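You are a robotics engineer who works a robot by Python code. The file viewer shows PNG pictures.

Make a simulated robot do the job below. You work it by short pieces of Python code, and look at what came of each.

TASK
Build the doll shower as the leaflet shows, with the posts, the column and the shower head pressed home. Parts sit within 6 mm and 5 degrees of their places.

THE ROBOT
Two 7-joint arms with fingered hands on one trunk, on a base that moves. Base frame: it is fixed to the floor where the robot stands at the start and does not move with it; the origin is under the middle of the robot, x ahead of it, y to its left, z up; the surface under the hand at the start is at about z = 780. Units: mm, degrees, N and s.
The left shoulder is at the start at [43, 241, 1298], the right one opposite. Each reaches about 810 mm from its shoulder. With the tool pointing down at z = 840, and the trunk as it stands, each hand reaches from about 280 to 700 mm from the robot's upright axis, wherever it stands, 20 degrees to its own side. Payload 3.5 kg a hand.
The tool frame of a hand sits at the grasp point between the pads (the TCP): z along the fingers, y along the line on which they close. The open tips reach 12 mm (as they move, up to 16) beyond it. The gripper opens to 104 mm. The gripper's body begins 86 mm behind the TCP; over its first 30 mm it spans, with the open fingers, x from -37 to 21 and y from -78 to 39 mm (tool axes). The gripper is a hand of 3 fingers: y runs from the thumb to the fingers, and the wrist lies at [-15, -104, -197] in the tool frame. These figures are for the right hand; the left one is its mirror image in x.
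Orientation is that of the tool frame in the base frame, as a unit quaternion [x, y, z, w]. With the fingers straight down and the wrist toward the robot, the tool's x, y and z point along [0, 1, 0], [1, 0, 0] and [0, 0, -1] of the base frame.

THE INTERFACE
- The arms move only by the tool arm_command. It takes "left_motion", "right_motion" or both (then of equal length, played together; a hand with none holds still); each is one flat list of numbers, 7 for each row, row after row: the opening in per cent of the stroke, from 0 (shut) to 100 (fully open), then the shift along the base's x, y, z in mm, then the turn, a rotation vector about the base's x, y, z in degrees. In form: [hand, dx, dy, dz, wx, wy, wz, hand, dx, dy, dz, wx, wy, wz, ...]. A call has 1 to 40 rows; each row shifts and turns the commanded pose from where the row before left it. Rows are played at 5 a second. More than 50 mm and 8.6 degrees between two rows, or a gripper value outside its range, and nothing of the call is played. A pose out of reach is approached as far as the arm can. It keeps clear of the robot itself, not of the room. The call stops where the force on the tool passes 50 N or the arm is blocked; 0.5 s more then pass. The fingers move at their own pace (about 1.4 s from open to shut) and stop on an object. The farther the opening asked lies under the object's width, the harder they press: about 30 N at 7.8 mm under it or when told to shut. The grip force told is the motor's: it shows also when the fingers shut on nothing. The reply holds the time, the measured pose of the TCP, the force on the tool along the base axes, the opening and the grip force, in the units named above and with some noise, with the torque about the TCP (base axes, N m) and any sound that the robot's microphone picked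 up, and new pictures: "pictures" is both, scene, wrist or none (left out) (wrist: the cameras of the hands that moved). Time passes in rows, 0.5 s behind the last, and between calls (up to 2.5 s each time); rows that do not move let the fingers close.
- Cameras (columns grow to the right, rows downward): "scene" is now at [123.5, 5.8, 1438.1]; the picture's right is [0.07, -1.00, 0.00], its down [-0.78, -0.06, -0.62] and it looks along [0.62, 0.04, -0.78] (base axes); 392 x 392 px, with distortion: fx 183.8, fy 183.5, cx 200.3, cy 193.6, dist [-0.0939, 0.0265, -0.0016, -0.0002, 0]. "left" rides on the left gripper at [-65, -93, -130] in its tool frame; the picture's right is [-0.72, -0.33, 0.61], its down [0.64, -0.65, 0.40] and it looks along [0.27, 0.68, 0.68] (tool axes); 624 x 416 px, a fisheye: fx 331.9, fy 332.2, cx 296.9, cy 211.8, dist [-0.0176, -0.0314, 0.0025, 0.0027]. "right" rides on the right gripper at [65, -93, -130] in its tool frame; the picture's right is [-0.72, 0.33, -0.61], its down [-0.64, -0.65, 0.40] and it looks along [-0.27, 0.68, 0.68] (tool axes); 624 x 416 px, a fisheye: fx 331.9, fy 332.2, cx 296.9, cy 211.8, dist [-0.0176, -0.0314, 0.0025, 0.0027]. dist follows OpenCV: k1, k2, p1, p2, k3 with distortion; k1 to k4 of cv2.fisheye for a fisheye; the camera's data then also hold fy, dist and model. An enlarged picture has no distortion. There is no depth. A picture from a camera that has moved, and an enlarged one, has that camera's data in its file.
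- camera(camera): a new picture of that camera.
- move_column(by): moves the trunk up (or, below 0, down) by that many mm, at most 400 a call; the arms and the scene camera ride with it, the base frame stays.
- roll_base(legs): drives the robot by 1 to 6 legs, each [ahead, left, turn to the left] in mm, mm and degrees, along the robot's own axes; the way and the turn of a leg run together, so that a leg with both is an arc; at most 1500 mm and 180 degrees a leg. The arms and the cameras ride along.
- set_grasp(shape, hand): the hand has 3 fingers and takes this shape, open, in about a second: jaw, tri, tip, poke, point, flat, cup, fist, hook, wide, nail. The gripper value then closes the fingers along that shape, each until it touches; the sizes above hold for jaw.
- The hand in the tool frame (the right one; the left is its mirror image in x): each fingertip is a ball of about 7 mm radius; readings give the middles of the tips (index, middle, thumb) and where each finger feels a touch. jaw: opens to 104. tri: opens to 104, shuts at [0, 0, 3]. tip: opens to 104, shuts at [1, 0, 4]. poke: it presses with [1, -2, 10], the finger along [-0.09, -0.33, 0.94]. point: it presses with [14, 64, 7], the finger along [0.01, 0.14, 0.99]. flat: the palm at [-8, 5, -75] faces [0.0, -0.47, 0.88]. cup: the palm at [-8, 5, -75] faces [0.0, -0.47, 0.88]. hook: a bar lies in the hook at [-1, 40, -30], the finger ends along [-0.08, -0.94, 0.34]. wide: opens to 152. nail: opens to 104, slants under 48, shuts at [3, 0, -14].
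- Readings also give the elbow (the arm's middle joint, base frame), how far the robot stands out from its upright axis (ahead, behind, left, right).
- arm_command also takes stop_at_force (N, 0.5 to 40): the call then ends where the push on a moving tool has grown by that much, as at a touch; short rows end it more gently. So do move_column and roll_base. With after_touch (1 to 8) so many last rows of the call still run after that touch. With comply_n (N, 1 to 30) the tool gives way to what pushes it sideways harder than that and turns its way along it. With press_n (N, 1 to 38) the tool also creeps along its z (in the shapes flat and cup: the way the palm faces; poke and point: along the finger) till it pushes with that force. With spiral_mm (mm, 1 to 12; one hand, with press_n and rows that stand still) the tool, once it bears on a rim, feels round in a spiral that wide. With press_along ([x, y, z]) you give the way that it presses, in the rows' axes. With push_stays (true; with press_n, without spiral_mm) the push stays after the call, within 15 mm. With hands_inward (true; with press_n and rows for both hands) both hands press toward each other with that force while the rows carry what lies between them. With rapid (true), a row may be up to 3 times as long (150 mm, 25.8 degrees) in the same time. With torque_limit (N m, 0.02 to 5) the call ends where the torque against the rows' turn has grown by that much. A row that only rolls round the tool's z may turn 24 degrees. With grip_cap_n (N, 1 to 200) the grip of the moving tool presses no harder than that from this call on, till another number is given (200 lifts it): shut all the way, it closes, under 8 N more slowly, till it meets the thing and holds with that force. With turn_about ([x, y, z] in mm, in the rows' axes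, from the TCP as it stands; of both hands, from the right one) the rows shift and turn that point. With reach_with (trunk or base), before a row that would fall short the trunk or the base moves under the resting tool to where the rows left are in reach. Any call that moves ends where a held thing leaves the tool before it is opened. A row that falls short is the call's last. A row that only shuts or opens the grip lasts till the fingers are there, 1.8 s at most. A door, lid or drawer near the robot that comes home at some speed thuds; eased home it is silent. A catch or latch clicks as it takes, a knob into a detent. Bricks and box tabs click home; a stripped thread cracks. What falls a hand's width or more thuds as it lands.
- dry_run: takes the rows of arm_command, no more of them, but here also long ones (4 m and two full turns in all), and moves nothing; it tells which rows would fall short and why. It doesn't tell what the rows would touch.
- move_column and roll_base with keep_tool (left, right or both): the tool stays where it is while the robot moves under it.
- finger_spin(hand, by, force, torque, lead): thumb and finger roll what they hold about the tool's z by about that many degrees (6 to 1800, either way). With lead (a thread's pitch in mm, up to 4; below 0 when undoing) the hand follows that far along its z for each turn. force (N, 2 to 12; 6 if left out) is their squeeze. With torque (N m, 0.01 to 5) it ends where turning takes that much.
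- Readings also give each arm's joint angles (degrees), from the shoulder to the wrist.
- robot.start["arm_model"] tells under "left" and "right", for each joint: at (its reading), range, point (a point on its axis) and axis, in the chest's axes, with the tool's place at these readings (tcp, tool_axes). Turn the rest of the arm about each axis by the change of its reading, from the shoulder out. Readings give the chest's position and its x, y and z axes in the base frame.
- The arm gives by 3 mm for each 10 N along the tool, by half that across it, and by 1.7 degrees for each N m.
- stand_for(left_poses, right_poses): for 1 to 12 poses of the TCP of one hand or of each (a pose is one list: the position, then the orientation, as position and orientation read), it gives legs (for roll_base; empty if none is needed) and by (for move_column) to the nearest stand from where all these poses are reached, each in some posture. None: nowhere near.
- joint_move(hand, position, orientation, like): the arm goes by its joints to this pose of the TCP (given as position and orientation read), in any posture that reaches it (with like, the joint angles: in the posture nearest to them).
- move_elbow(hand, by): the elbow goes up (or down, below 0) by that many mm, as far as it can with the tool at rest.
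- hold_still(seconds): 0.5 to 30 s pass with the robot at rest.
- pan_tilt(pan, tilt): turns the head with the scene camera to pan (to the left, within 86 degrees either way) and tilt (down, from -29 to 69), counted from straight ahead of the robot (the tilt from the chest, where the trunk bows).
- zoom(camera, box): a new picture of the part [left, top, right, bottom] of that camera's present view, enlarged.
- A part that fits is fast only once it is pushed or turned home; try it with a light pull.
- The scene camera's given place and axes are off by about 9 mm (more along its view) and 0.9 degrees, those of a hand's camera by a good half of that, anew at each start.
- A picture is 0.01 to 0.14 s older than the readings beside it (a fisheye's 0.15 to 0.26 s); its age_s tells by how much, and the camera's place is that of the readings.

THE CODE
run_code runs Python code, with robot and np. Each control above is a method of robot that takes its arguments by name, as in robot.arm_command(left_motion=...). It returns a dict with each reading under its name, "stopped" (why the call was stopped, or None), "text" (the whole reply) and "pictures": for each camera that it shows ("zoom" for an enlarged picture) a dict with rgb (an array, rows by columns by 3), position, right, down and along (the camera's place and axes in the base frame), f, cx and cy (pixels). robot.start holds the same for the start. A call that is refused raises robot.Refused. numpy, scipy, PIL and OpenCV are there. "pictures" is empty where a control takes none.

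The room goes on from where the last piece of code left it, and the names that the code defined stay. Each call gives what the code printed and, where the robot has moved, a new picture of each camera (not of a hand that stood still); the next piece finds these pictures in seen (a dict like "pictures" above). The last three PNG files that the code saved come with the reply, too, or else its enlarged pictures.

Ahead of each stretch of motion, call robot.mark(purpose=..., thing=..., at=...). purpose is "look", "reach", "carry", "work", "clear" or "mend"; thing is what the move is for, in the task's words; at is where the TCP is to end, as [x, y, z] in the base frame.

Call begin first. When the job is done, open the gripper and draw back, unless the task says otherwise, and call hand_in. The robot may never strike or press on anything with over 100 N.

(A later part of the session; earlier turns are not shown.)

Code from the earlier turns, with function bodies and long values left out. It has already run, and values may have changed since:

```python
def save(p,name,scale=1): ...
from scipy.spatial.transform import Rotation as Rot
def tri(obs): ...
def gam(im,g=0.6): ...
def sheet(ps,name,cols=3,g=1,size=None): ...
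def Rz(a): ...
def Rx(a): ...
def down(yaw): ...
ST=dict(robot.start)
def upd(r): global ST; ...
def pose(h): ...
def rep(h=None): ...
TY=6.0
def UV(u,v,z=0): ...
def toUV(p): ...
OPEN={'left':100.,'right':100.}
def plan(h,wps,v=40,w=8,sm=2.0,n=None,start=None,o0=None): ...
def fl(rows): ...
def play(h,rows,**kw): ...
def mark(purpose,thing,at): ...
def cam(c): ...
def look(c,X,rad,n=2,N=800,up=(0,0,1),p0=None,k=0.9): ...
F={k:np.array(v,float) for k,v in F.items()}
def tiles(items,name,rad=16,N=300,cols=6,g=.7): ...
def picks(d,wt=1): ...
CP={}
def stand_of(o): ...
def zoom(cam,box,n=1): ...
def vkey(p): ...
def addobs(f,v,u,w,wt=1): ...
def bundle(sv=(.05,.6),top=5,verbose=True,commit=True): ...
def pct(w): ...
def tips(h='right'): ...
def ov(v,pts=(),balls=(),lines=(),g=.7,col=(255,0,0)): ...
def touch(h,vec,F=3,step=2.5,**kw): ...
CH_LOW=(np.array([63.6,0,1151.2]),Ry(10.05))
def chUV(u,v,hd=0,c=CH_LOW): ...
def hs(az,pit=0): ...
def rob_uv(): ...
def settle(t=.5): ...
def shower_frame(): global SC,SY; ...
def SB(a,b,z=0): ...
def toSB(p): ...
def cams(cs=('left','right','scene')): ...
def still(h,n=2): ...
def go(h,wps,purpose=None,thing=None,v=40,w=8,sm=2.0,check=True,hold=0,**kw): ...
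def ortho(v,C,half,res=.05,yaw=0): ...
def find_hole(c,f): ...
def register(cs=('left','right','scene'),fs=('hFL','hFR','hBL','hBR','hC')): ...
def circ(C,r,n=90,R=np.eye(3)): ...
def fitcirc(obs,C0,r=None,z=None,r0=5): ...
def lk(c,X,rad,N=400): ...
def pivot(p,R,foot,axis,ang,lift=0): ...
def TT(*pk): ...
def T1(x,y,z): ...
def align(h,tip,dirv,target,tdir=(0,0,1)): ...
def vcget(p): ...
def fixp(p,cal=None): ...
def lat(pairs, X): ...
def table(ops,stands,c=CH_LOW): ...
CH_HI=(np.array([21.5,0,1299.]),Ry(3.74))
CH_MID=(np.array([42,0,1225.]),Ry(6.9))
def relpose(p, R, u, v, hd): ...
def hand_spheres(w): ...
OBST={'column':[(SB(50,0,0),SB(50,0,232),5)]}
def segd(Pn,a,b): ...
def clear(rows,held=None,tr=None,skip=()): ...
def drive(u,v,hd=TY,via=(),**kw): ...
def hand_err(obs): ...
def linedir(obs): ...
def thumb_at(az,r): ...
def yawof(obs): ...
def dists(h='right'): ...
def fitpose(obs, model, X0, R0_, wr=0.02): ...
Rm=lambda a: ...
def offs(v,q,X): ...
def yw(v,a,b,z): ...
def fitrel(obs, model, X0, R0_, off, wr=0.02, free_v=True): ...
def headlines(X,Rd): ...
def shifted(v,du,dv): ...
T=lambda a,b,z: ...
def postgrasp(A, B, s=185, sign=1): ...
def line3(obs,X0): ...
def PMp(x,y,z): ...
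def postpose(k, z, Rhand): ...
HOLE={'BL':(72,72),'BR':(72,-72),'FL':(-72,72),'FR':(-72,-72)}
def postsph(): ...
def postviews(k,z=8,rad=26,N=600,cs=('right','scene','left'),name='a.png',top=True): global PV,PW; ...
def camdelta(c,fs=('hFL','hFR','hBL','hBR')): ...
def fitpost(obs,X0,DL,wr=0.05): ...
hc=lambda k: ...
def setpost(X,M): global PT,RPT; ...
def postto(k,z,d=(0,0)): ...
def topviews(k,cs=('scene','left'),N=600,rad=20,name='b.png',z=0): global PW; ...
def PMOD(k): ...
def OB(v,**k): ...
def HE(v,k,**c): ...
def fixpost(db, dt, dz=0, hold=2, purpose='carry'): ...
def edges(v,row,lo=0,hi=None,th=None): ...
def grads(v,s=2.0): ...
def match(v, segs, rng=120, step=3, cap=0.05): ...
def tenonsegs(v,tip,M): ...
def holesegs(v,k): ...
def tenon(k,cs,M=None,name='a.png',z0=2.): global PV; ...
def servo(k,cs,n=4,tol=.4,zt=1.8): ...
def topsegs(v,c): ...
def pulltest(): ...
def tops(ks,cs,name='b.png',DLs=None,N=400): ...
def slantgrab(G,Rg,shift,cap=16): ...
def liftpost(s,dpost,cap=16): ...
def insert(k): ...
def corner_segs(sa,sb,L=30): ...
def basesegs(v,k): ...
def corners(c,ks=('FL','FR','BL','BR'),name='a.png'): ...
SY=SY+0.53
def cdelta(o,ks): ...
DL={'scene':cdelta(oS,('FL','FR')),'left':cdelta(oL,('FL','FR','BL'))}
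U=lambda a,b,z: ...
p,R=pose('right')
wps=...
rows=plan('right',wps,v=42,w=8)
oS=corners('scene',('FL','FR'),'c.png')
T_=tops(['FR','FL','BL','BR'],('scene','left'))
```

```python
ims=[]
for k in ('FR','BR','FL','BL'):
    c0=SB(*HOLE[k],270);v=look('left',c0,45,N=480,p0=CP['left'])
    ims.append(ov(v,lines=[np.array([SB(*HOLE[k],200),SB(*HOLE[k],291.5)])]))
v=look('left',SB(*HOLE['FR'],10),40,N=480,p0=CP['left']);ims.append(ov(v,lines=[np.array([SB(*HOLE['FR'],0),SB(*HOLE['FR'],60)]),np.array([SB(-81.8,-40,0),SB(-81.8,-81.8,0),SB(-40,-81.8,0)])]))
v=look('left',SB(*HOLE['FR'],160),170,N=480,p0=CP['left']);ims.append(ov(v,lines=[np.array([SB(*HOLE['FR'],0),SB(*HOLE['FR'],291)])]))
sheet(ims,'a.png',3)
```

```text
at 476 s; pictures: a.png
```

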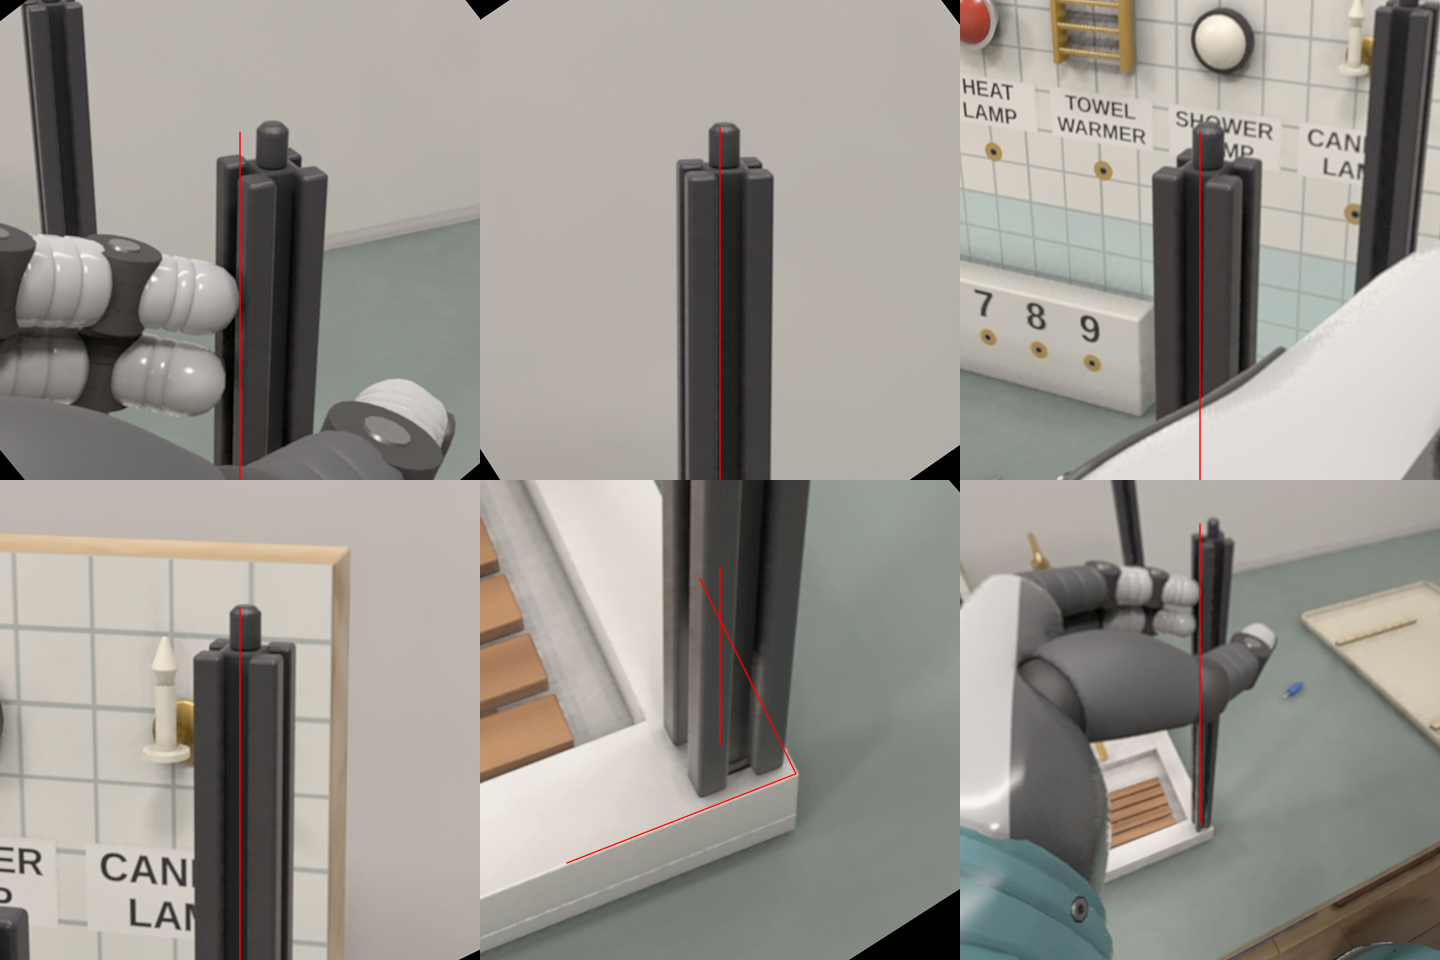

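```python
print(CH_LOW,CH_MID,CH_HI)
ops={'pickT2':(UV(600,-526,894),down(TY)),'pickT2off':(UV(600,-487,894),down(TY)),'pickB1':(UV(498,-487,813),down(TY)),'liftT':(UV(600,-487,1040),down(TY)),'pickG':(UV(734,-526,930),down(TY)),'pickT4':(UV(668,-526,894),down(TY))}
for c in (CH_MID,CH_HI):
    table(ops,[(151,2,0),(150,-100,0),(150,-200,0),(150,-100,20),(165,-200,30)],c)
ops={'bk top':(SB(72,-39,405),down(SY+180)),'bk mid':(SB(72,-39,280),down(SY+180)),'bk low':(SB(72,-39,140),down(SY+180)),'bk top c':(SB(72,0,405),down(SY+180)),'bk low c':(SB(72,0,268),down(SY+180))}
for c in (CH_MID,CH_HI):
    table(ops,[(170,200,45),(165,150,58),(170,100,70),(170,280,30),(170,350,20)],c)
print({k:F[k] for k in F if k[0]=='t' and len(k)==3})
```

```text
(array([  63.6,    0. , 1151.2]), array([[ 0.98,  0.  ,  0.17],
       [ 0.  ,  1.  ,  0.  ],
       [-0.17,  0.  ,  0.98]])) (array([  42.,    0., 1225.]), array([[ 0.99,  0.  ,  0.12],
       [ 0.  ,  1.  ,  0.  ],
       [-0.12,  0.  ,  0.99]])) (array([  21.5,    0. , 1299. ]), array([[ 1.  ,  0.  ,  0.07],
       [ 0.  ,  1.  ,  0.  ],
       [-0.07,  0.  ,  1.  ]]))
             (151, 2, 0)     (150, -100, 0)  (150, -200, 0)  (150, -100, 20) (165, -200, 30)
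pickT2       438/50/ -33/  17 390/37/ -40/  49 365/30/ -49/  72 342/25/ -86/  -7 271/ 8/ -88/   3 
pickT2off    414/43/ -34/  31 374/32/ -43/  61 358/28/ -53/  80 320/19/ -88/  -4 255/ 4/ -90/   6 
pickB1       383/35/ -75/ -24 336/23/ -77/ -15 315/18/ -78/  -7 304/15/ -66/  -9 250/ 3/ -59/   7 
liftT        393/37/ -57/  21 351/26/ -58/  47 334/22/ -60/  69 293/13/ -80/-113       none      
pickG        533/57/ -42/  -2 498/66/ -49/  23 481/61/ -53/  41 437/50/ -41/  33 369/31/ -59/  45 
pickT4       488/66/ -41/   7 448/53/ -42/  37 428/47/ -51/  56 393/37/ -51/  28 324/20/ -88/   4 
             (151, 2, 0)     (150, -100, 0)  (150, -200, 0)  (150, -100, 20) (165, -200, 30)
pickT2       481/64/ -26/  13 438/50/ -35/  46 416/44/ -45/  69 388/36/ -71/ -10 323/20/ -72/   3 
pickT2off    459/57/ -30/  27 423/46/ -38/  58 410/42/ -50/  72 369/31/ -73/  -6 311/17/ -74/   7 
pickB1       441/51/ -16/  70 400/39/ -34/  85 383/35/ -51/  93 366/30/ -52/ -10 320/19/ -48/  10 
liftT        415/43/ -46/  23 375/33/ -51/  49 359/29/ -55/  73 312/17/ -71/-120 240/ 1/-111/   6 
pickG        569/34/ -57/ -30 536/55/ -37/  16 521/57/ -43/  37 473/61/ -33/  34 409/42/ -38/  70 
pickT4       530/59/ -30/  -2 493/68/ -38/  28 475/62/ -44/  50 436/49/ -25/  59 372/32/ -73/   3 
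             (170, 200, 45)  (165, 150, 58)  (170, 100, 70)  (170, 280, 30)  (170, 350, 20) 
bk top       526/ 8/-107/-102 513/10/-105/ -97 503/12/-103/ -94 535/ 5/-110/-113 537/ 2/-113/-122 
bk mid       496/21/ -94/-103 483/22/ -93/ -98 472/24/ -91/ -96 506/17/ -98/-111 508/16/ -99/-120 
bk low       499/31/ -84/-109 486/33/ -82/-105 475/33/ -79/-103 509/28/ -87/-117 511/26/ -89/-123 
bk top c     550/ 5/-109/-106 538/ 8/-107/-100 528/10/-105/ -95 557/ 1/-114/-113 555/-1/   0/   0 
bk low c     520/21/ -94/-105 508/22/ -93/-101 497/23/ -92/ -97 528/17/ -98/-112 526/15/-100/-118 
             (170, 200, 45)  (165, 150, 58)  (170, 100, 70)  (170, 280, 30)  (170, 350, 20) 
bk top       524/14/-101/-106 511/16/ -99/-101 499/18/ -96/ -98 534/10/-104/-117 535/ 8/-107/-124 
bk mid       513/24/ -91/-109 500/26/ -87/-106 487/28/ -87/-101 523/21/ -93/-119 525/20/ -95/-125 
bk low       537/32/ -83/-118 523/34/ -81/-114 512/36/ -79/-109 546/29/ -85/-127 547/27/ -88/-133 
bk top c     549/11/-104/-109 537/14/-101/-104 526/16/ -99/ -99 556/ 8/-107/-118 554/ 6/-109/-124 
bk low c     540/23/ -92/-112 527/25/ -90/-107 515/27/ -88/-103 546/19/ -94/-121 544/19/ -96/-126 
{'t1L': array([ 610.15, -397.64,  903.32]), 't1R': array([ 624.72, -531.1 ,  902.49]), 't2L': array([ 643.98, -393.95,  903.97]), 't2R': array([ 659.04, -528.23,  902.06]), 't3L': array([ 677.5 , -390.49,  903.9 ]), 't3R': array([ 692.86, -524.54,  902.21]), 't4L': array([ 711.36, -386.67,  904.18]), 't4R': array([ 727.09, -521.27,  901.8 ]), 't5L': array([ 745.48, -382.76,  903.54]), 't5R': array([ 761.75, -517.75,  901.42]), 't1a': array([478.21,   4.3 , 803.86]), 't1b': array([479.02,  -4.62, 804.24]), 't2a': array([495.21, -70.59, 804.37]), 't2b': array([496.36, -79.52, 803.94]), 't4a': array([ 516.98, -144.3 ,  805.3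 ]), 't4b': array([ 518.49, -153.79,  803.13])}
at 476 s; pictures: none, as the robot has not moved
```

```python
cams(('right','scene'))
it=[(k,c) for c in ('right','scene') for k in ('t1L','t2L','t3L','t1R','t2R','t3R')]
tiles(it,'a.png',rad=12,N=300,cols=6,g=1)
v=look('right',UV(580,-500,850),110,N=900,p0=CP['right']);v2=look('right',UV(520,-480,800),50,N=900,p0=CP['right'])
sheet([v,v2],'b.png',2,g=.9)
```

```text
at 476 s; pictures: a.png, b.png
```

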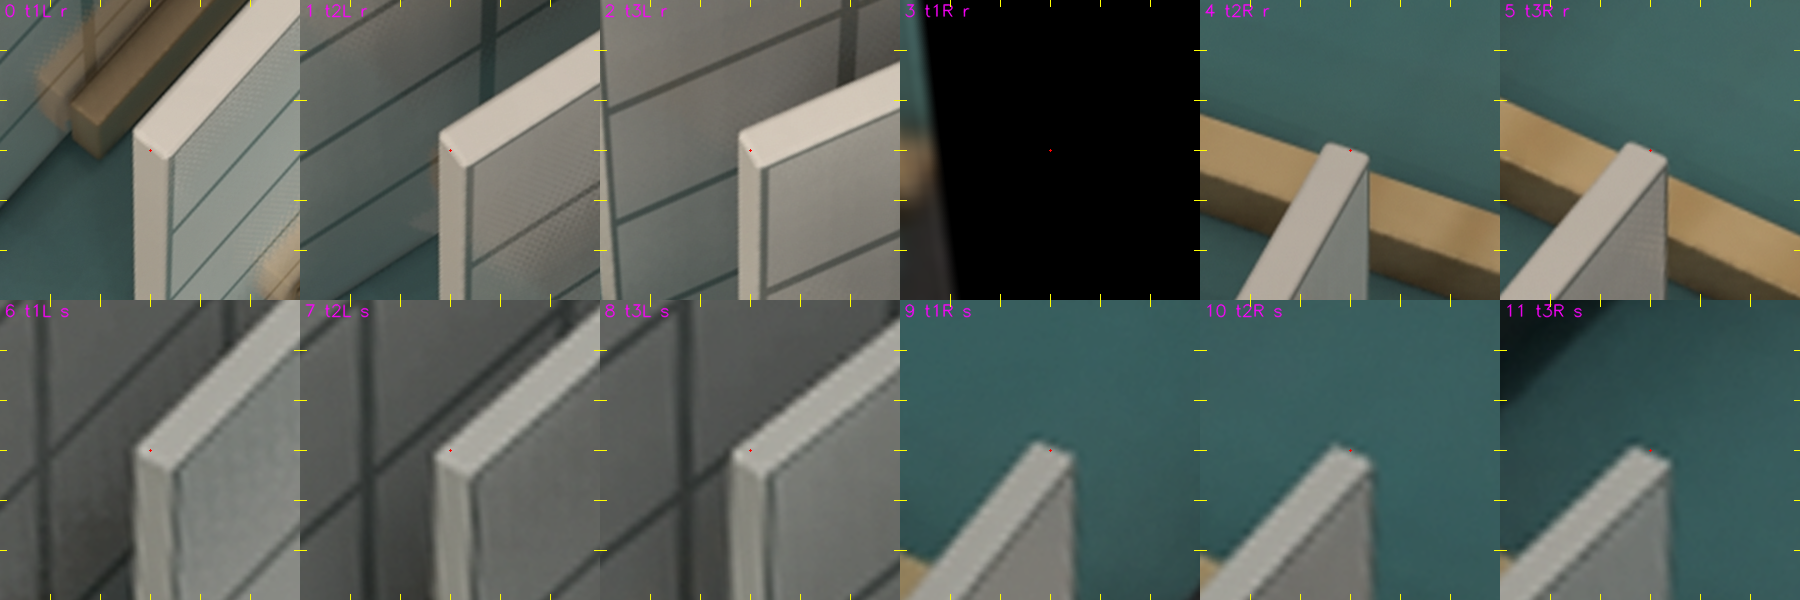

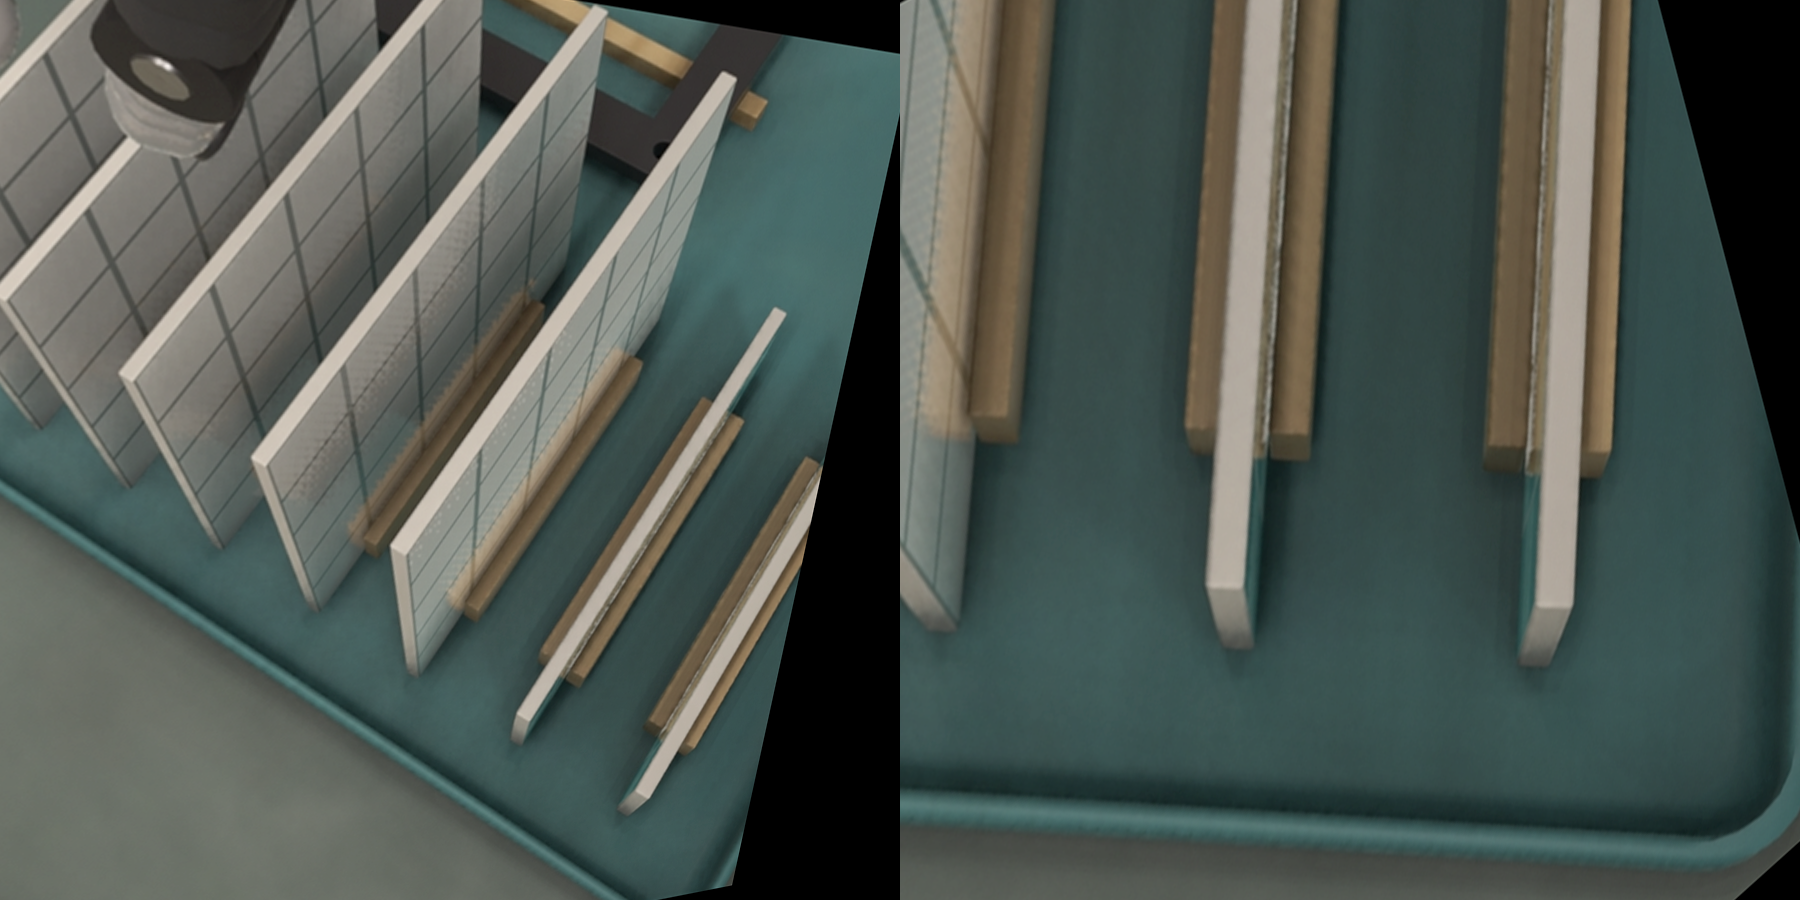

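```python
for k,L in OBST.items():
    print(k,[(np.round(toSB(a),0).tolist(),np.round(toSB(b),0).tolist(),r) for a,b,r in L] if k!='rack' else len(L))
OBST['posts']=[(SB(*HOLE[k],0),SB(*HOLE[k],284),9.5) for k in HOLE]
OBST['column']=[(SB(50,0,0),SB(50,0,254),5),(SB(48,0,255),SB(12,0,255),4),(SB(10,-8,244),SB(10,8,244),9),(SB(2,0,244),SB(18,0,244),9),(SB(39,-21,127),SB(39,21,127),6.5),(SB(30,-10,172),SB(30,10,172),7),(SB(45,-10,172),SB(45,10,172),7),(SB(50,0,235),SB(50,0,250),7)]
def chk(a,b,yaw,zs,o=14):
    out=[]
    for z in zs:
        d=clear([[o]],tr=[(SB(a,b,z),down(SY+yaw))],skip=('rack',));out.append((z,d['column'][0],d['posts'][0]))
    return out
for b in (-30,-35,-39,-43): print('back',b,chk(72,b,180,(270,230,190,170,150,140,125,112)))
for b in (0,): print('back',b,chk(72,b,180,(290,280,270)))
for a in (0,-10,-20): print('left',a,chk(a,72,-90,(270,230,190,170,150,140,125,112)))
for a in (0,-10,-20): print('right',a,chk(a,-72,90,(270,230,190,170,150,140,125,112)))
```

```text
column [([50.0, -0.0, 0.0], [50.0, -0.0, 250.0], 6), ([39.0, -26.0, 127.0], [40.0, 26.0, 127.0], 6), ([30.0, -12.0, 171.0], [30.0, 12.0, 171.0], 8), ([42.0, -12.0, 171.0], [42.0, 12.0, 171.0], 8), ([50.0, -0.0, 256.0], [10.0, 0.0, 256.0], 4), ([10.0, 0.0, 245.0], [10.0, 0.0, 245.0], 17)]
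rack 8
posts [([72.0, 72.0, 0.0], [72.0, 72.0, 290.0], 11), ([72.0, -72.0, 0.0], [72.0, -72.0, 290.0], 11), ([-72.0, 72.0, 0.0], [-72.0, 72.0, 290.0], 11), ([-72.0, -72.0, 0.0], [-72.0, -72.0, 290.0], 11)]
back -30 [(270, 11.3, 21.2), (230, 1.3, 21.2), (190, -2.2, 14.5), (170, -3.9, 14.5), (150, -3.9, 14.5), (140, -8.3, 14.5), (125, -8.7, 14.5), (112, -11.1, 14.5)]
back -35 [(270, 15.4, 16.6), (230, 6.2, 16.6), (190, 2.3, 9.5), (170, -0.5, 9.5), (150, -1.3, 9.5), (140, -4.9, 9.5), (125, -5.9, 9.5), (112, -8.0, 9.5)]
back -39 [(270, 18.7, 13.0), (230, 10.1, 13.0), (190, 6.0, 5.5), (170, 2.7, 5.5), (150, 1.4, 5.5), (140, -1.5, 5.5), (125, -2.8, 5.5), (112, -6.6, 5.5)]
back -43 [(270, 22.0, 9.6), (230, 14.1, 9.6), (190, 9.8, 1.5), (170, 6.2, 1.5), (150, 4.6, 1.5), (140, 2.1, 1.5), (125, -0.5, 1.5), (112, -3.9, 1.5)]
back 0 [(290, 21.4, 45.2), (280, 12.0, 45.1), (270, 3.3, 45.1)]
left 0 [(270, 35.7, 45.1), (230, 15.5, 38.9), (190, 13.7, 28.5), (170, 16.9, 28.5), (150, 19.3, 28.5), (140, 17.9, 28.5), (125, 20.9, 28.5), (112, 20.4, 28.5)]
left -10 [(270, 37.1, 35.5), (230, 17.4, 30.5), (190, 15.5, 18.5), (170, 20.2, 18.5), (150, 24.2, 18.5), (140, 24.8, 18.5), (125, 27.1, 18.5), (112, 26.6, 18.5)]
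left -20 [(270, 40.3, 25.9), (230, 21.7, 22.6), (190, 19.7, 8.5), (170, 24.0, 8.5), (150, 29.6, 8.5), (140, 32.8, 8.5), (125, 34.4, 8.5), (112, 34.1, 8.5)]
right 0 [(270, 35.7, 45.1), (230, 15.9, 38.9), (190, 14.4, 28.5), (170, 14.2, 28.5), (150, 15.6, 28.5), (140, 14.1, 28.5), (125, 17.4, 28.5), (112, 16.8, 28.5)]
right -10 [(270, 36.1, 40.3), (230, 15.8, 40.3), (190, 13.9, 34.5), (170, 16.2, 34.5), (150, 19.6, 34.5), (140, 19.8, 34.5), (125, 22.3, 34.5), (112, 21.8, 34.5)]
right -20 [(270, 38.2, 30.7), (230, 18.5, 30.7), (190, 16.3, 24.5), (170, 20.2, 24.5), (150, 23.3, 24.5), (140, 27.2, 24.5), (125, 28.8, 24.5), (112, 28.4, 24.5)]
at 476 s; pictures: none, as the robot has not moved
```

```python
def play2(rl,rr,**kw):
    n=max(len(rl),len(rr));pad=lambda r:np.vstack([r]+[[r[-1][0],0,0,0,0,0,0]]*(n-len(r)))
    rl,rr=pad(np.array(rl,float)),pad(np.array(rr,float))
    r=upd(robot.arm_command(left_motion=fl(rl),right_motion=fl(rr),**kw));OPEN['left']=float(rl[-1,0]);OPEN['right']=float(rr[-1,0])
    if r['stopped']: print('STOPPED',r['stopped'])
    return r
RP=lambda yaw:down(yaw)@Rx(-3)
print(np.round(RP(0),3))
RY=6.4;ex=Rz(RY)@[1,0,0];ey=Rz(RY)@[0,1,0]
for i in range(1,6):
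    L,R_=F[f't{i}L'],F[f't{i}R'];print(i,toUV((L+R_)/2),np.linalg.norm(L-R_),np.degrees(np.arctan2(R_[0]-L[0],L[1]-R_[1])))
T2=(F['t2L']+F['t2R'])/2;T2[2]=902.9
pl,Rl=pose('left')
rl=plan('left',[(pl+UV(-2,9,0),Rl,None,9),(pl+UV(-80,12,0),Rl)],v=25,sm=1.0)
mark('mend','post',pl+UV(-80,12,0))
tg=T2+ey*39.5-ex*1.5+[0,0,17]
rr=plan('right',[(tg+[0,0,15],RP(RY),10.5),(tg,RP(RY),10.5,12)],v=28,sm=1.5);print(len(rl),len(rr))
play('left',rl)
mark('reach','tile',tg)
play('right',np.vstack([rr]+[[10.5,0,0,0,0,0,0]]*2));rep('right');rep('left')
cams(('right','scene','left'))
v=look('right',tg-[0,0,15],45,N=800,p0=CP['right']);v2=look('scene',tg-[0,0,10],45,N=800,p0=CP['scene'])
E=[np.array([F[f't{i}L'],F[f't{i}R']]) for i in (1,2,3)]
sheet([ov(x,balls=[(t,7) for t in tips()],lines=E,g=.9) for x in (v,v2)],'a.png',2)
```

```text
[[ 0.    1.    0.05]
 [ 1.    0.    0.  ]
 [ 0.    0.05 -1.  ]]
1 [ 565.51 -526.37  902.9 ] 134.25788762106362 6.232341708295695
2 [ 599.74 -526.67  903.01] 135.1341717511647 6.400609605007804
3 [ 633.6  -526.63  903.06] 134.9423458502578 6.5365494163391915
4 [ 667.83 -526.66  902.99] 135.5419831702942 6.665459337993776
5 [ 702.42 -526.57  902.48] 135.98047673764907 6.870505542167398
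6 7
right [ 645.7 -422.5  919.6] z [ 0.05  0.   -1.  ] y [0.99 0.11 0.05] w 11.0 gf 0.1 F [1.2, -0.4, -0.5] M [0.02, 0.01, 0.0] q [19.0, 76.0, -43.2, 91.1, 57.6, -26.0, 23.9] el [288.7, -499.2, 1237.4]
base [150.3, 17.9, 5.7] chest [167.3, 20.3, 1321.9] stopped None
left_mean force: [-0.08, -0.05, -0.31]
right_mean force: [0.41, -0.11, 0.35]
right_fingertips: [[6.2, 11.8, 4.3], [-11.0, 12.4, 4.6], [-0.2, -13.5, 3.1]]
right joints allow a turn about the tool's z of: [170.0, 0.0]
left [ 383.2  356.4 1060.1] z [ 0.46 -0.85 -0.26] y [ 0.88  0.47 -0.01] w 31.0 gf 0.1 F [0.2, -1.1, 0.4] M [0.0, 0.0, 0.01] q [-41.0, 12.0, 42.6, 125.9, 108.0, -56.7, 4.6] el [-31.8, 321.5, 1098.1]
base [150.3, 17.9, 5.7] chest [167.3, 20.3, 1321.9] stopped None
left_mean force: [-0.08, -0.05, -0.31]
left_fingertips: [[-5.5, 21.7, 4.2], [11.5, 21.8, 3.2], [0.3, -24.2, 2.6]]
right_mean force: [0.41, -0.11, 0.35]
right joints allow a turn about the tool's z of: [170.0, 0.0]
at 479 s; pictures: scene, right, left, a.png
```

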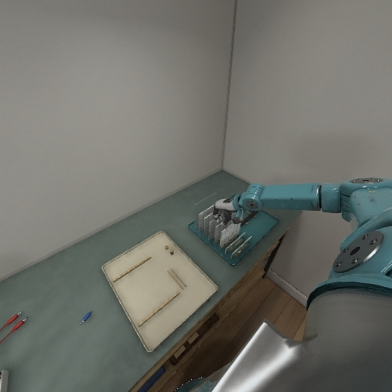

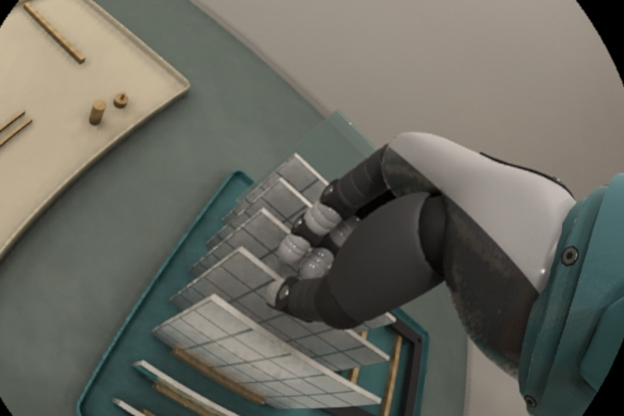

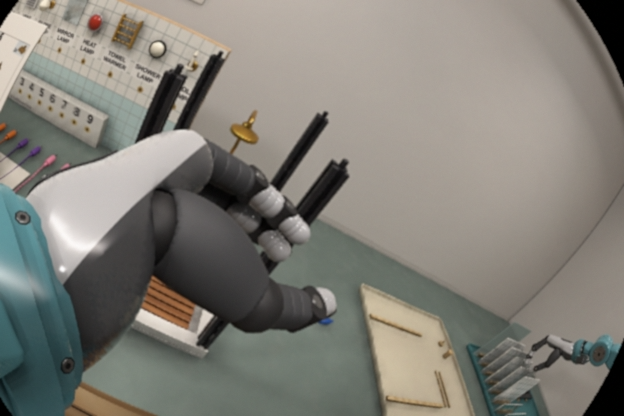

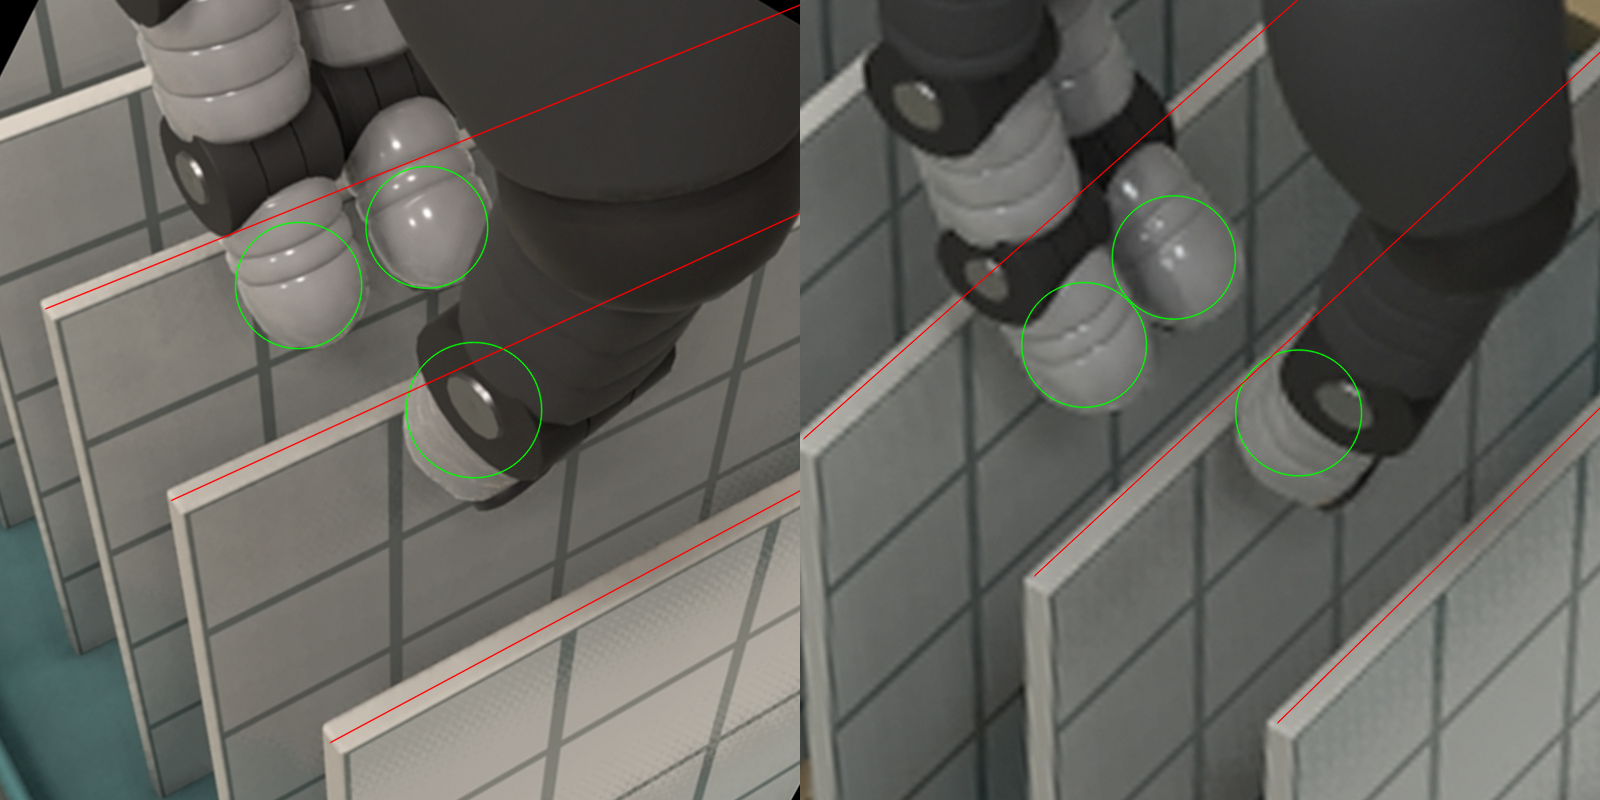

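```python
p,R=pose('right')
for n,a,b in (('DIP',(188,177),(185,278)),('thumb IP',(473,406),(550,408)),('idx tip',(300,287),(289,349)),('mid tip',(428,228),(380,260))):
    X,e=tri([(v,*a),(v2,*b)]);print(n,np.round((X-p)@R,1),np.round((X-T2)@Rz(RY),1),np.round(e,2))
print(np.round((tips()-T2)@Rz(RY),1))
```

```text
DIP [15.  19.2 -9.6] [17.2 54.  27.2] [0.46 0.46]
thumb IP [ 10.1 -26.8 -17.4] [-29.1  49.1  32.7] [0.76 0.76]
idx tip [ 6.6 10.8  3.8] [ 9.5 45.6 13.5] [0.19 0.19]
mid tip [-10.1  10.8   3.1] [ 9.5 28.9 14.2] [0.11 0.11]
[[ 10.5  45.2  13. ]
 [ 11.2  28.   12.7]
 [-14.8  38.8  12.9]]
at 479 s; pictures: none, as the robot has not moved
```

```python
tg=T2+ey*39.5+ex*0.6+[0,0,-7];mark('reach','tile',tg)
p,R=pose('right');d=tg-p
r=play('right',[[10.5,d[0],d[1],-4,0,0,0]]+[[10.5,0,0,(d[2]+4)/4,0,0,0]]*4,stop_at_force=3)
if not r['stopped']:
    r=play('right',[[0,0,0,0,0,0,0]]*3,grip_cap_n=20)
rep('right');print(r['text'][:900])
cams(('right','scene'))
v=look('right',tg,45,N=800,p0=CP['right']);v2=look('scene',tg,45,N=800,p0=CP['scene'])
sheet([ov(x,balls=[(t,7) for t in tips()],lines=E,g=.9) for x in (v,v2)],'a.png',2)
```

```text
right [ 646.4 -421.1  896.1] z [ 0.05  0.   -1.  ] y [0.99 0.11 0.05] w 1.1 gf 19.7 F [1.1, -1.0, -0.9] M [-0.1, 0.04, -0.13] q [19.0, 72.3, -43.8, 87.1, 56.1, -24.8, 22.6] el [290.3, -493.4, 1220.8]
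base [150.4, 17.9, 5.7] chest [168.7, 18.6, 1323.3] stopped None
left_mean force: [0.24, -0.28, -0.09]
right_mean force: [0.22, -0.3, 0.06]
right_fingertips: [[12.8, 5.4, 3.0], [-10.9, 6.2, 2.4], [2.5, -7.3, 3.3]]
right_touch: [[13.6, 0.9, 2.7], [-10.4, 0.7, 3.2], [3.5, -3.6, 3.1]]
right joints allow a turn about the tool's z of: [160.0, 0.0]
clock: 482.0
left_position: [383.3, 356.3, 1060.1]
left_orientation: [0.406, 0.682, -0.314, 0.521]
left_wrist_force: [-0.3, 0.5, -0.2]
left_mean force: [0.24, -0.28, -0.09]
left_moment: [-0.01, 0.02, 0.0]
left_grip_width: 31.0
left_finger_force: 0.0
left_shape: jaw
left_fingertips: [[-5.5, 21.7, 4.2], [11.5, 21.8, 3.2], [0.3, -24.2, 2.6]]
left_joint angles: [-41.0, 11.9, 42.6, 125.9, 108.0, -56.7, 4.6]
left_elbow: [-31.8, 321.5, 1098.1]
right_position: [646.4, -421.1, 896.1]
right_orientation: [0.666, 0.745, 0.018, 0.017]
right_wrist_force: [1.1, -1.0, -0.9]
right_mean force: [0.22, -0.3, 0.06]
right_moment: [-0.1, 0.04, -0.13]
right_grip_width: 1.1
right_finger_force: 19.7
right_shape: jaw
right_fingertips: [[12.8, 5.4, 3.0], [-10.9, 6.2, 2.4], [2.5, -7.3, 3.3]]
right_touch: [[13.6, 0.9, 2.7], [-10.4, 0.7, 3.2], [3.5, -3.6, 3.1]]
right_joint angles: [19.0, 72.3, -43.8, 87.1, 56.1, -24.8
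at 482 s; pictures: scene, right, a.png
```

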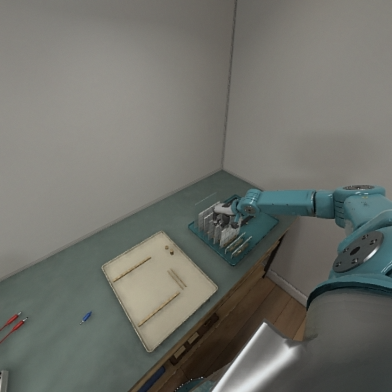

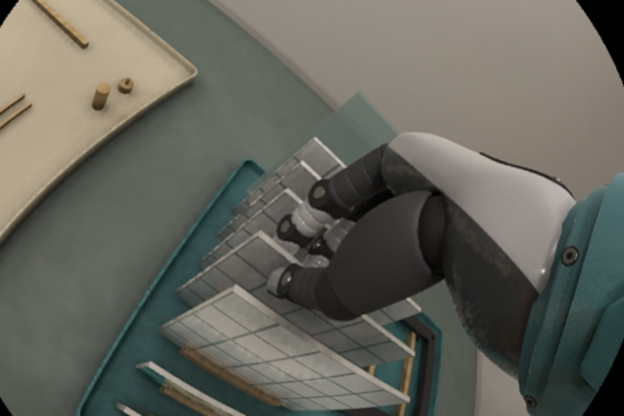

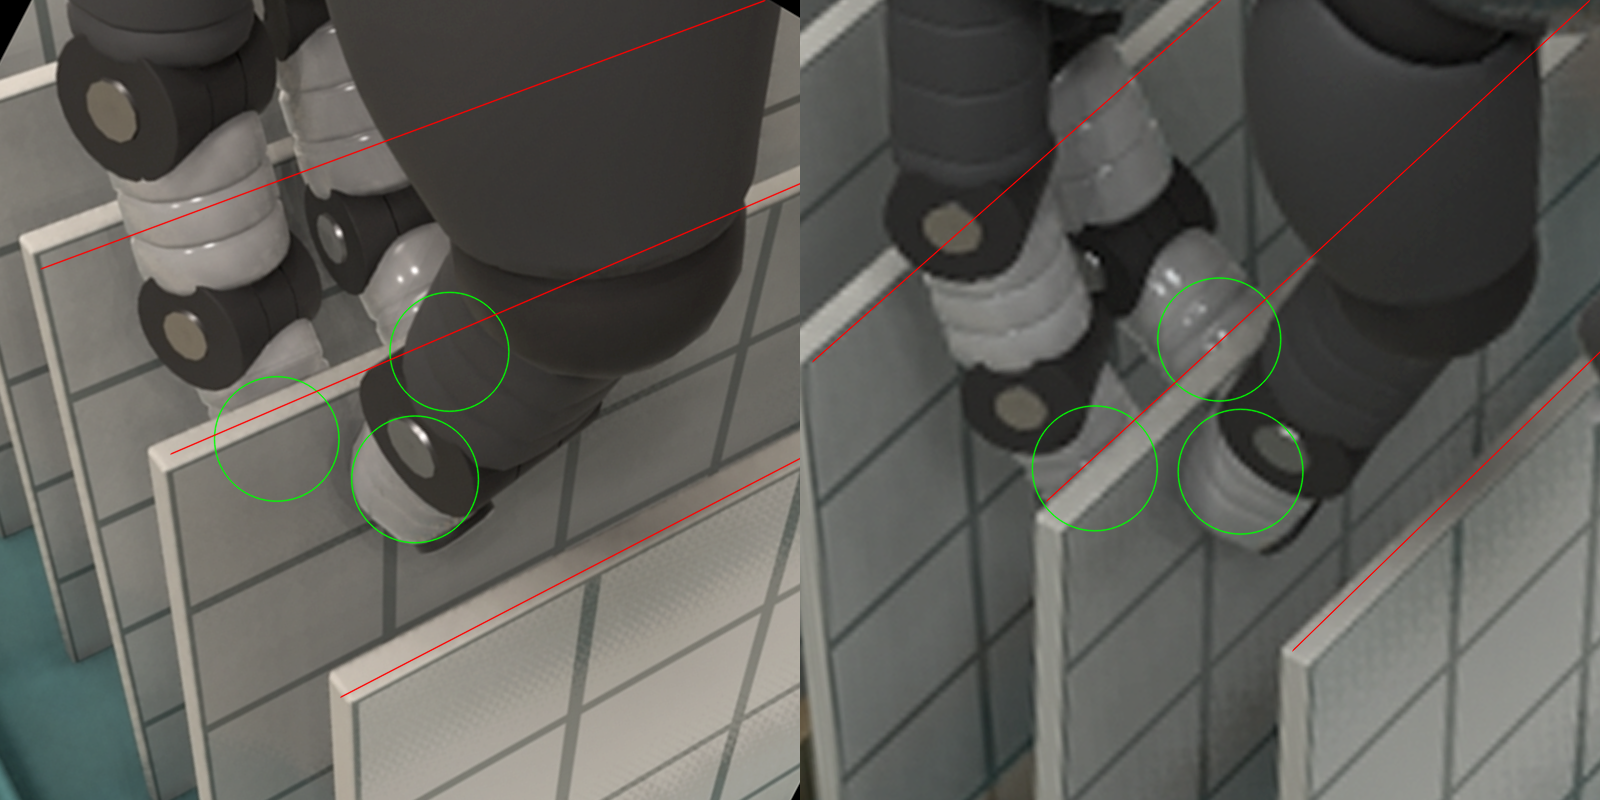

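```python
def relto(p,R,st):
    # the pose to take here so that it is (p,R) once the base stands at st=(u,v,heading in UV)
    x,y,h=ST['robot x, y, heading'];Q=Rz(h-(TY+st[2]));return np.array([x,y,0])+Q@(p-UV(st[0],st[1])),Q@R
SBK=(165,150,58)
p,R=pose('right');GR0=(p.copy(),R.copy())
pb,Rb=SB(72,-39.5,419),RP(SY+180);pc,Rc=relto(pb,Rb,SBK);print(toUV(pc))
wps=[(p+[0,0,22],R,0,11),(p+[0,0,140],R,0,30),(pc,Rc,0,30)]
r=go('right',wps,'carry','tile',v=30,w=7,sm=2,hold=2);rep('right')
cams(('right','scene'))
p,R=pose('right');Xc=p+R@[-39.5,0,52]
sheet([look(c,Xc,110,N=800,p0=CP[c]) for c in ('right','scene')],'a.png',2,g=.9)
```

```text
[ 567.58 -331.48 1222.45]
right [ 599.2 -270.5 1224.4] z [-0.03  0.05 -1.  ] y [-0.6   0.8   0.05] w 0.0 gf 20.3 F [0.0, 0.2, -0.2] M [0.0, 0.0, -0.01] q [87.7, 55.4, -61.9, 75.2, 124.3, -115.1, -85.5] el [429.2, -431.4, 1316.3]
base [150.3, 17.9, 5.7] chest [167.0, 19.7, 1321.4] stopped None
left_mean force: [-0.17, 0.1, 0.24]
right_mean force: [-0.13, -0.2, -0.82]
right_fingertips: [[7.8, 4.2, 4.3], [-12.0, 6.8, 4.1], [0.7, -7.0, 3.6]]
right_touch: [[6.8, 0.8, 3.9], [-11.6, 2.1, 3.8], [0.1, -2.0, 3.1]]
right joints allow a turn about the tool's z of: [260.0, -70.0]
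at 488 s; pictures: scene, right, a.png
```

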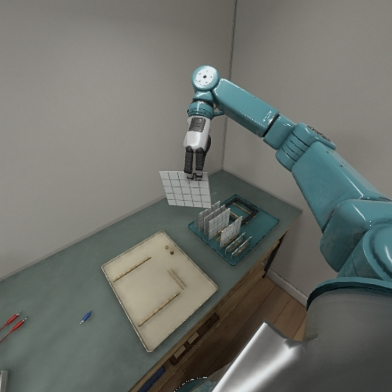

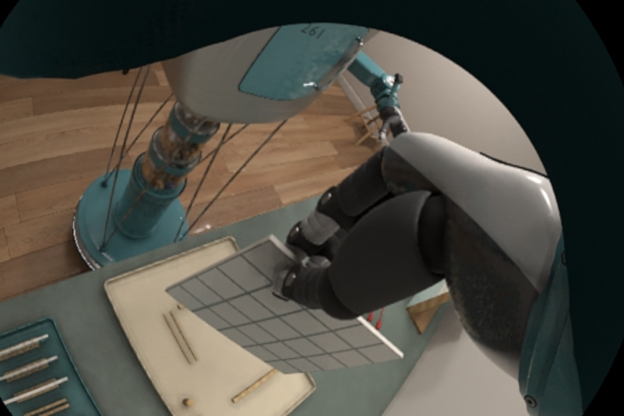

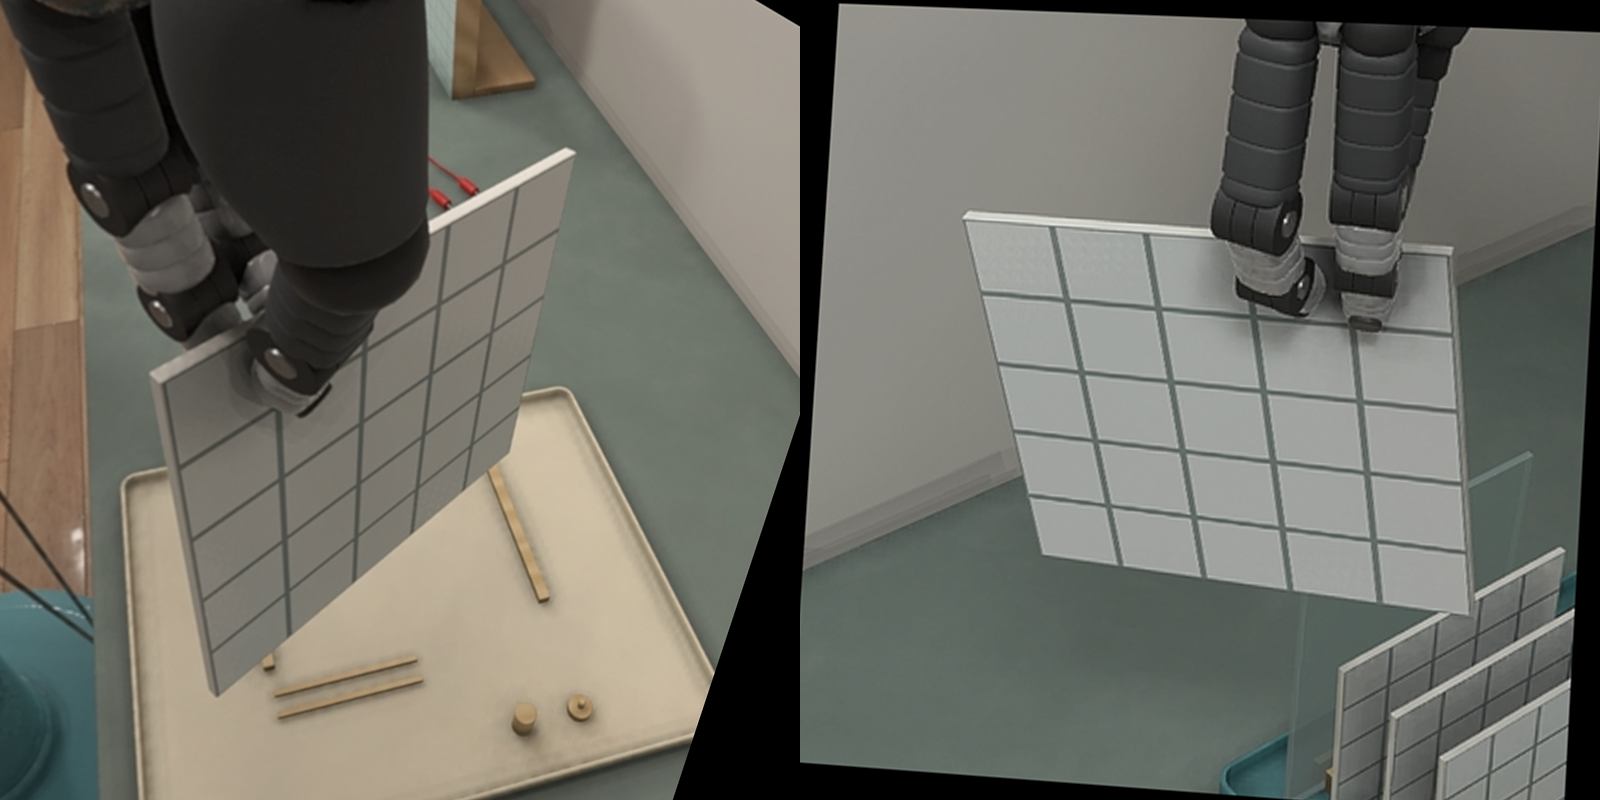

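```python
PW,PTH=135.,3.3
vs=[look(c,Xc,110,N=1000,p0=CP[c]) for c in ('right','scene')]
def pcorn(H): return np.array([[sx*PW/2,sy*PTH/2,z] for sy in (-1,1) for z in (0,H) for sx in (1,-1)])
k=1000/800
obs=[(vs[0],161*k,382*k,0),(vs[0],575*k,153*k,1),(vs[0],217*k,695*k,2),(vs[0],510*k,452*k,3),(vs[1],651*k,254*k,4),(vs[1],165*k,219*k,5),(vs[1],668*k,614*k,6),(vs[1],243*k,554*k,7)]
p,R=pose('right')
for ob in (obs,obs[:4],obs[4:]):
    X,Rp,res=fitpose(ob,pcorn(119),p+R@[-39.5,0,-7],R)
    print(np.round((X-p)@R,1),np.round(np.degrees(Rot.from_matrix(R.T@Rp).as_rotvec()),1),np.round(res[:-3],1))
X,Rp,res=fitpose(obs,pcorn(119),p+R@[-39.5,0,-7],R)
def plines(X,Rp,H,sy,grid=True):
    L=[[[-PW/2,sy*PTH/2,z],[PW/2,sy*PTH/2,z]] for z in (np.linspace(0,H,6) if grid else (0,H))]+[[[x,sy*PTH/2,0],[x,sy*PTH/2,H]] for x in (np.linspace(-PW/2,PW/2,6) if grid else (-PW/2,PW/2))]
    return [np.array(l)@Rp.T+X for l in L]
sheet([ov(v,lines=plines(X,Rp,119,sy),g=.9) for v,sy in zip(vs,(-1,1))],'a.png',2,size=950)
```

```text
[-41.3   3.   -1.9] [ 4.7  7.7 -1.9] [-0.5  1.7 -0.   0.7 -3.1  6.8 -3.4  0.9 -5.1  0.3 -5.  -5.1  2.6  3.2 -3.9 -3.9]
[-42.2   4.1  -0.6] [ 5.   7.3 -1.4] [-0.3 -0.3  0.2  0.8  0.2  0.5 -0.1 -1. ]
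[-42.3  -2.5   1.8] [ 4.1  7.6 -3. ] [-1.6  0.4  1.6  0.1  2.4 -0.1 -2.4 -0.4]
at 488 s; pictures: a.png
```

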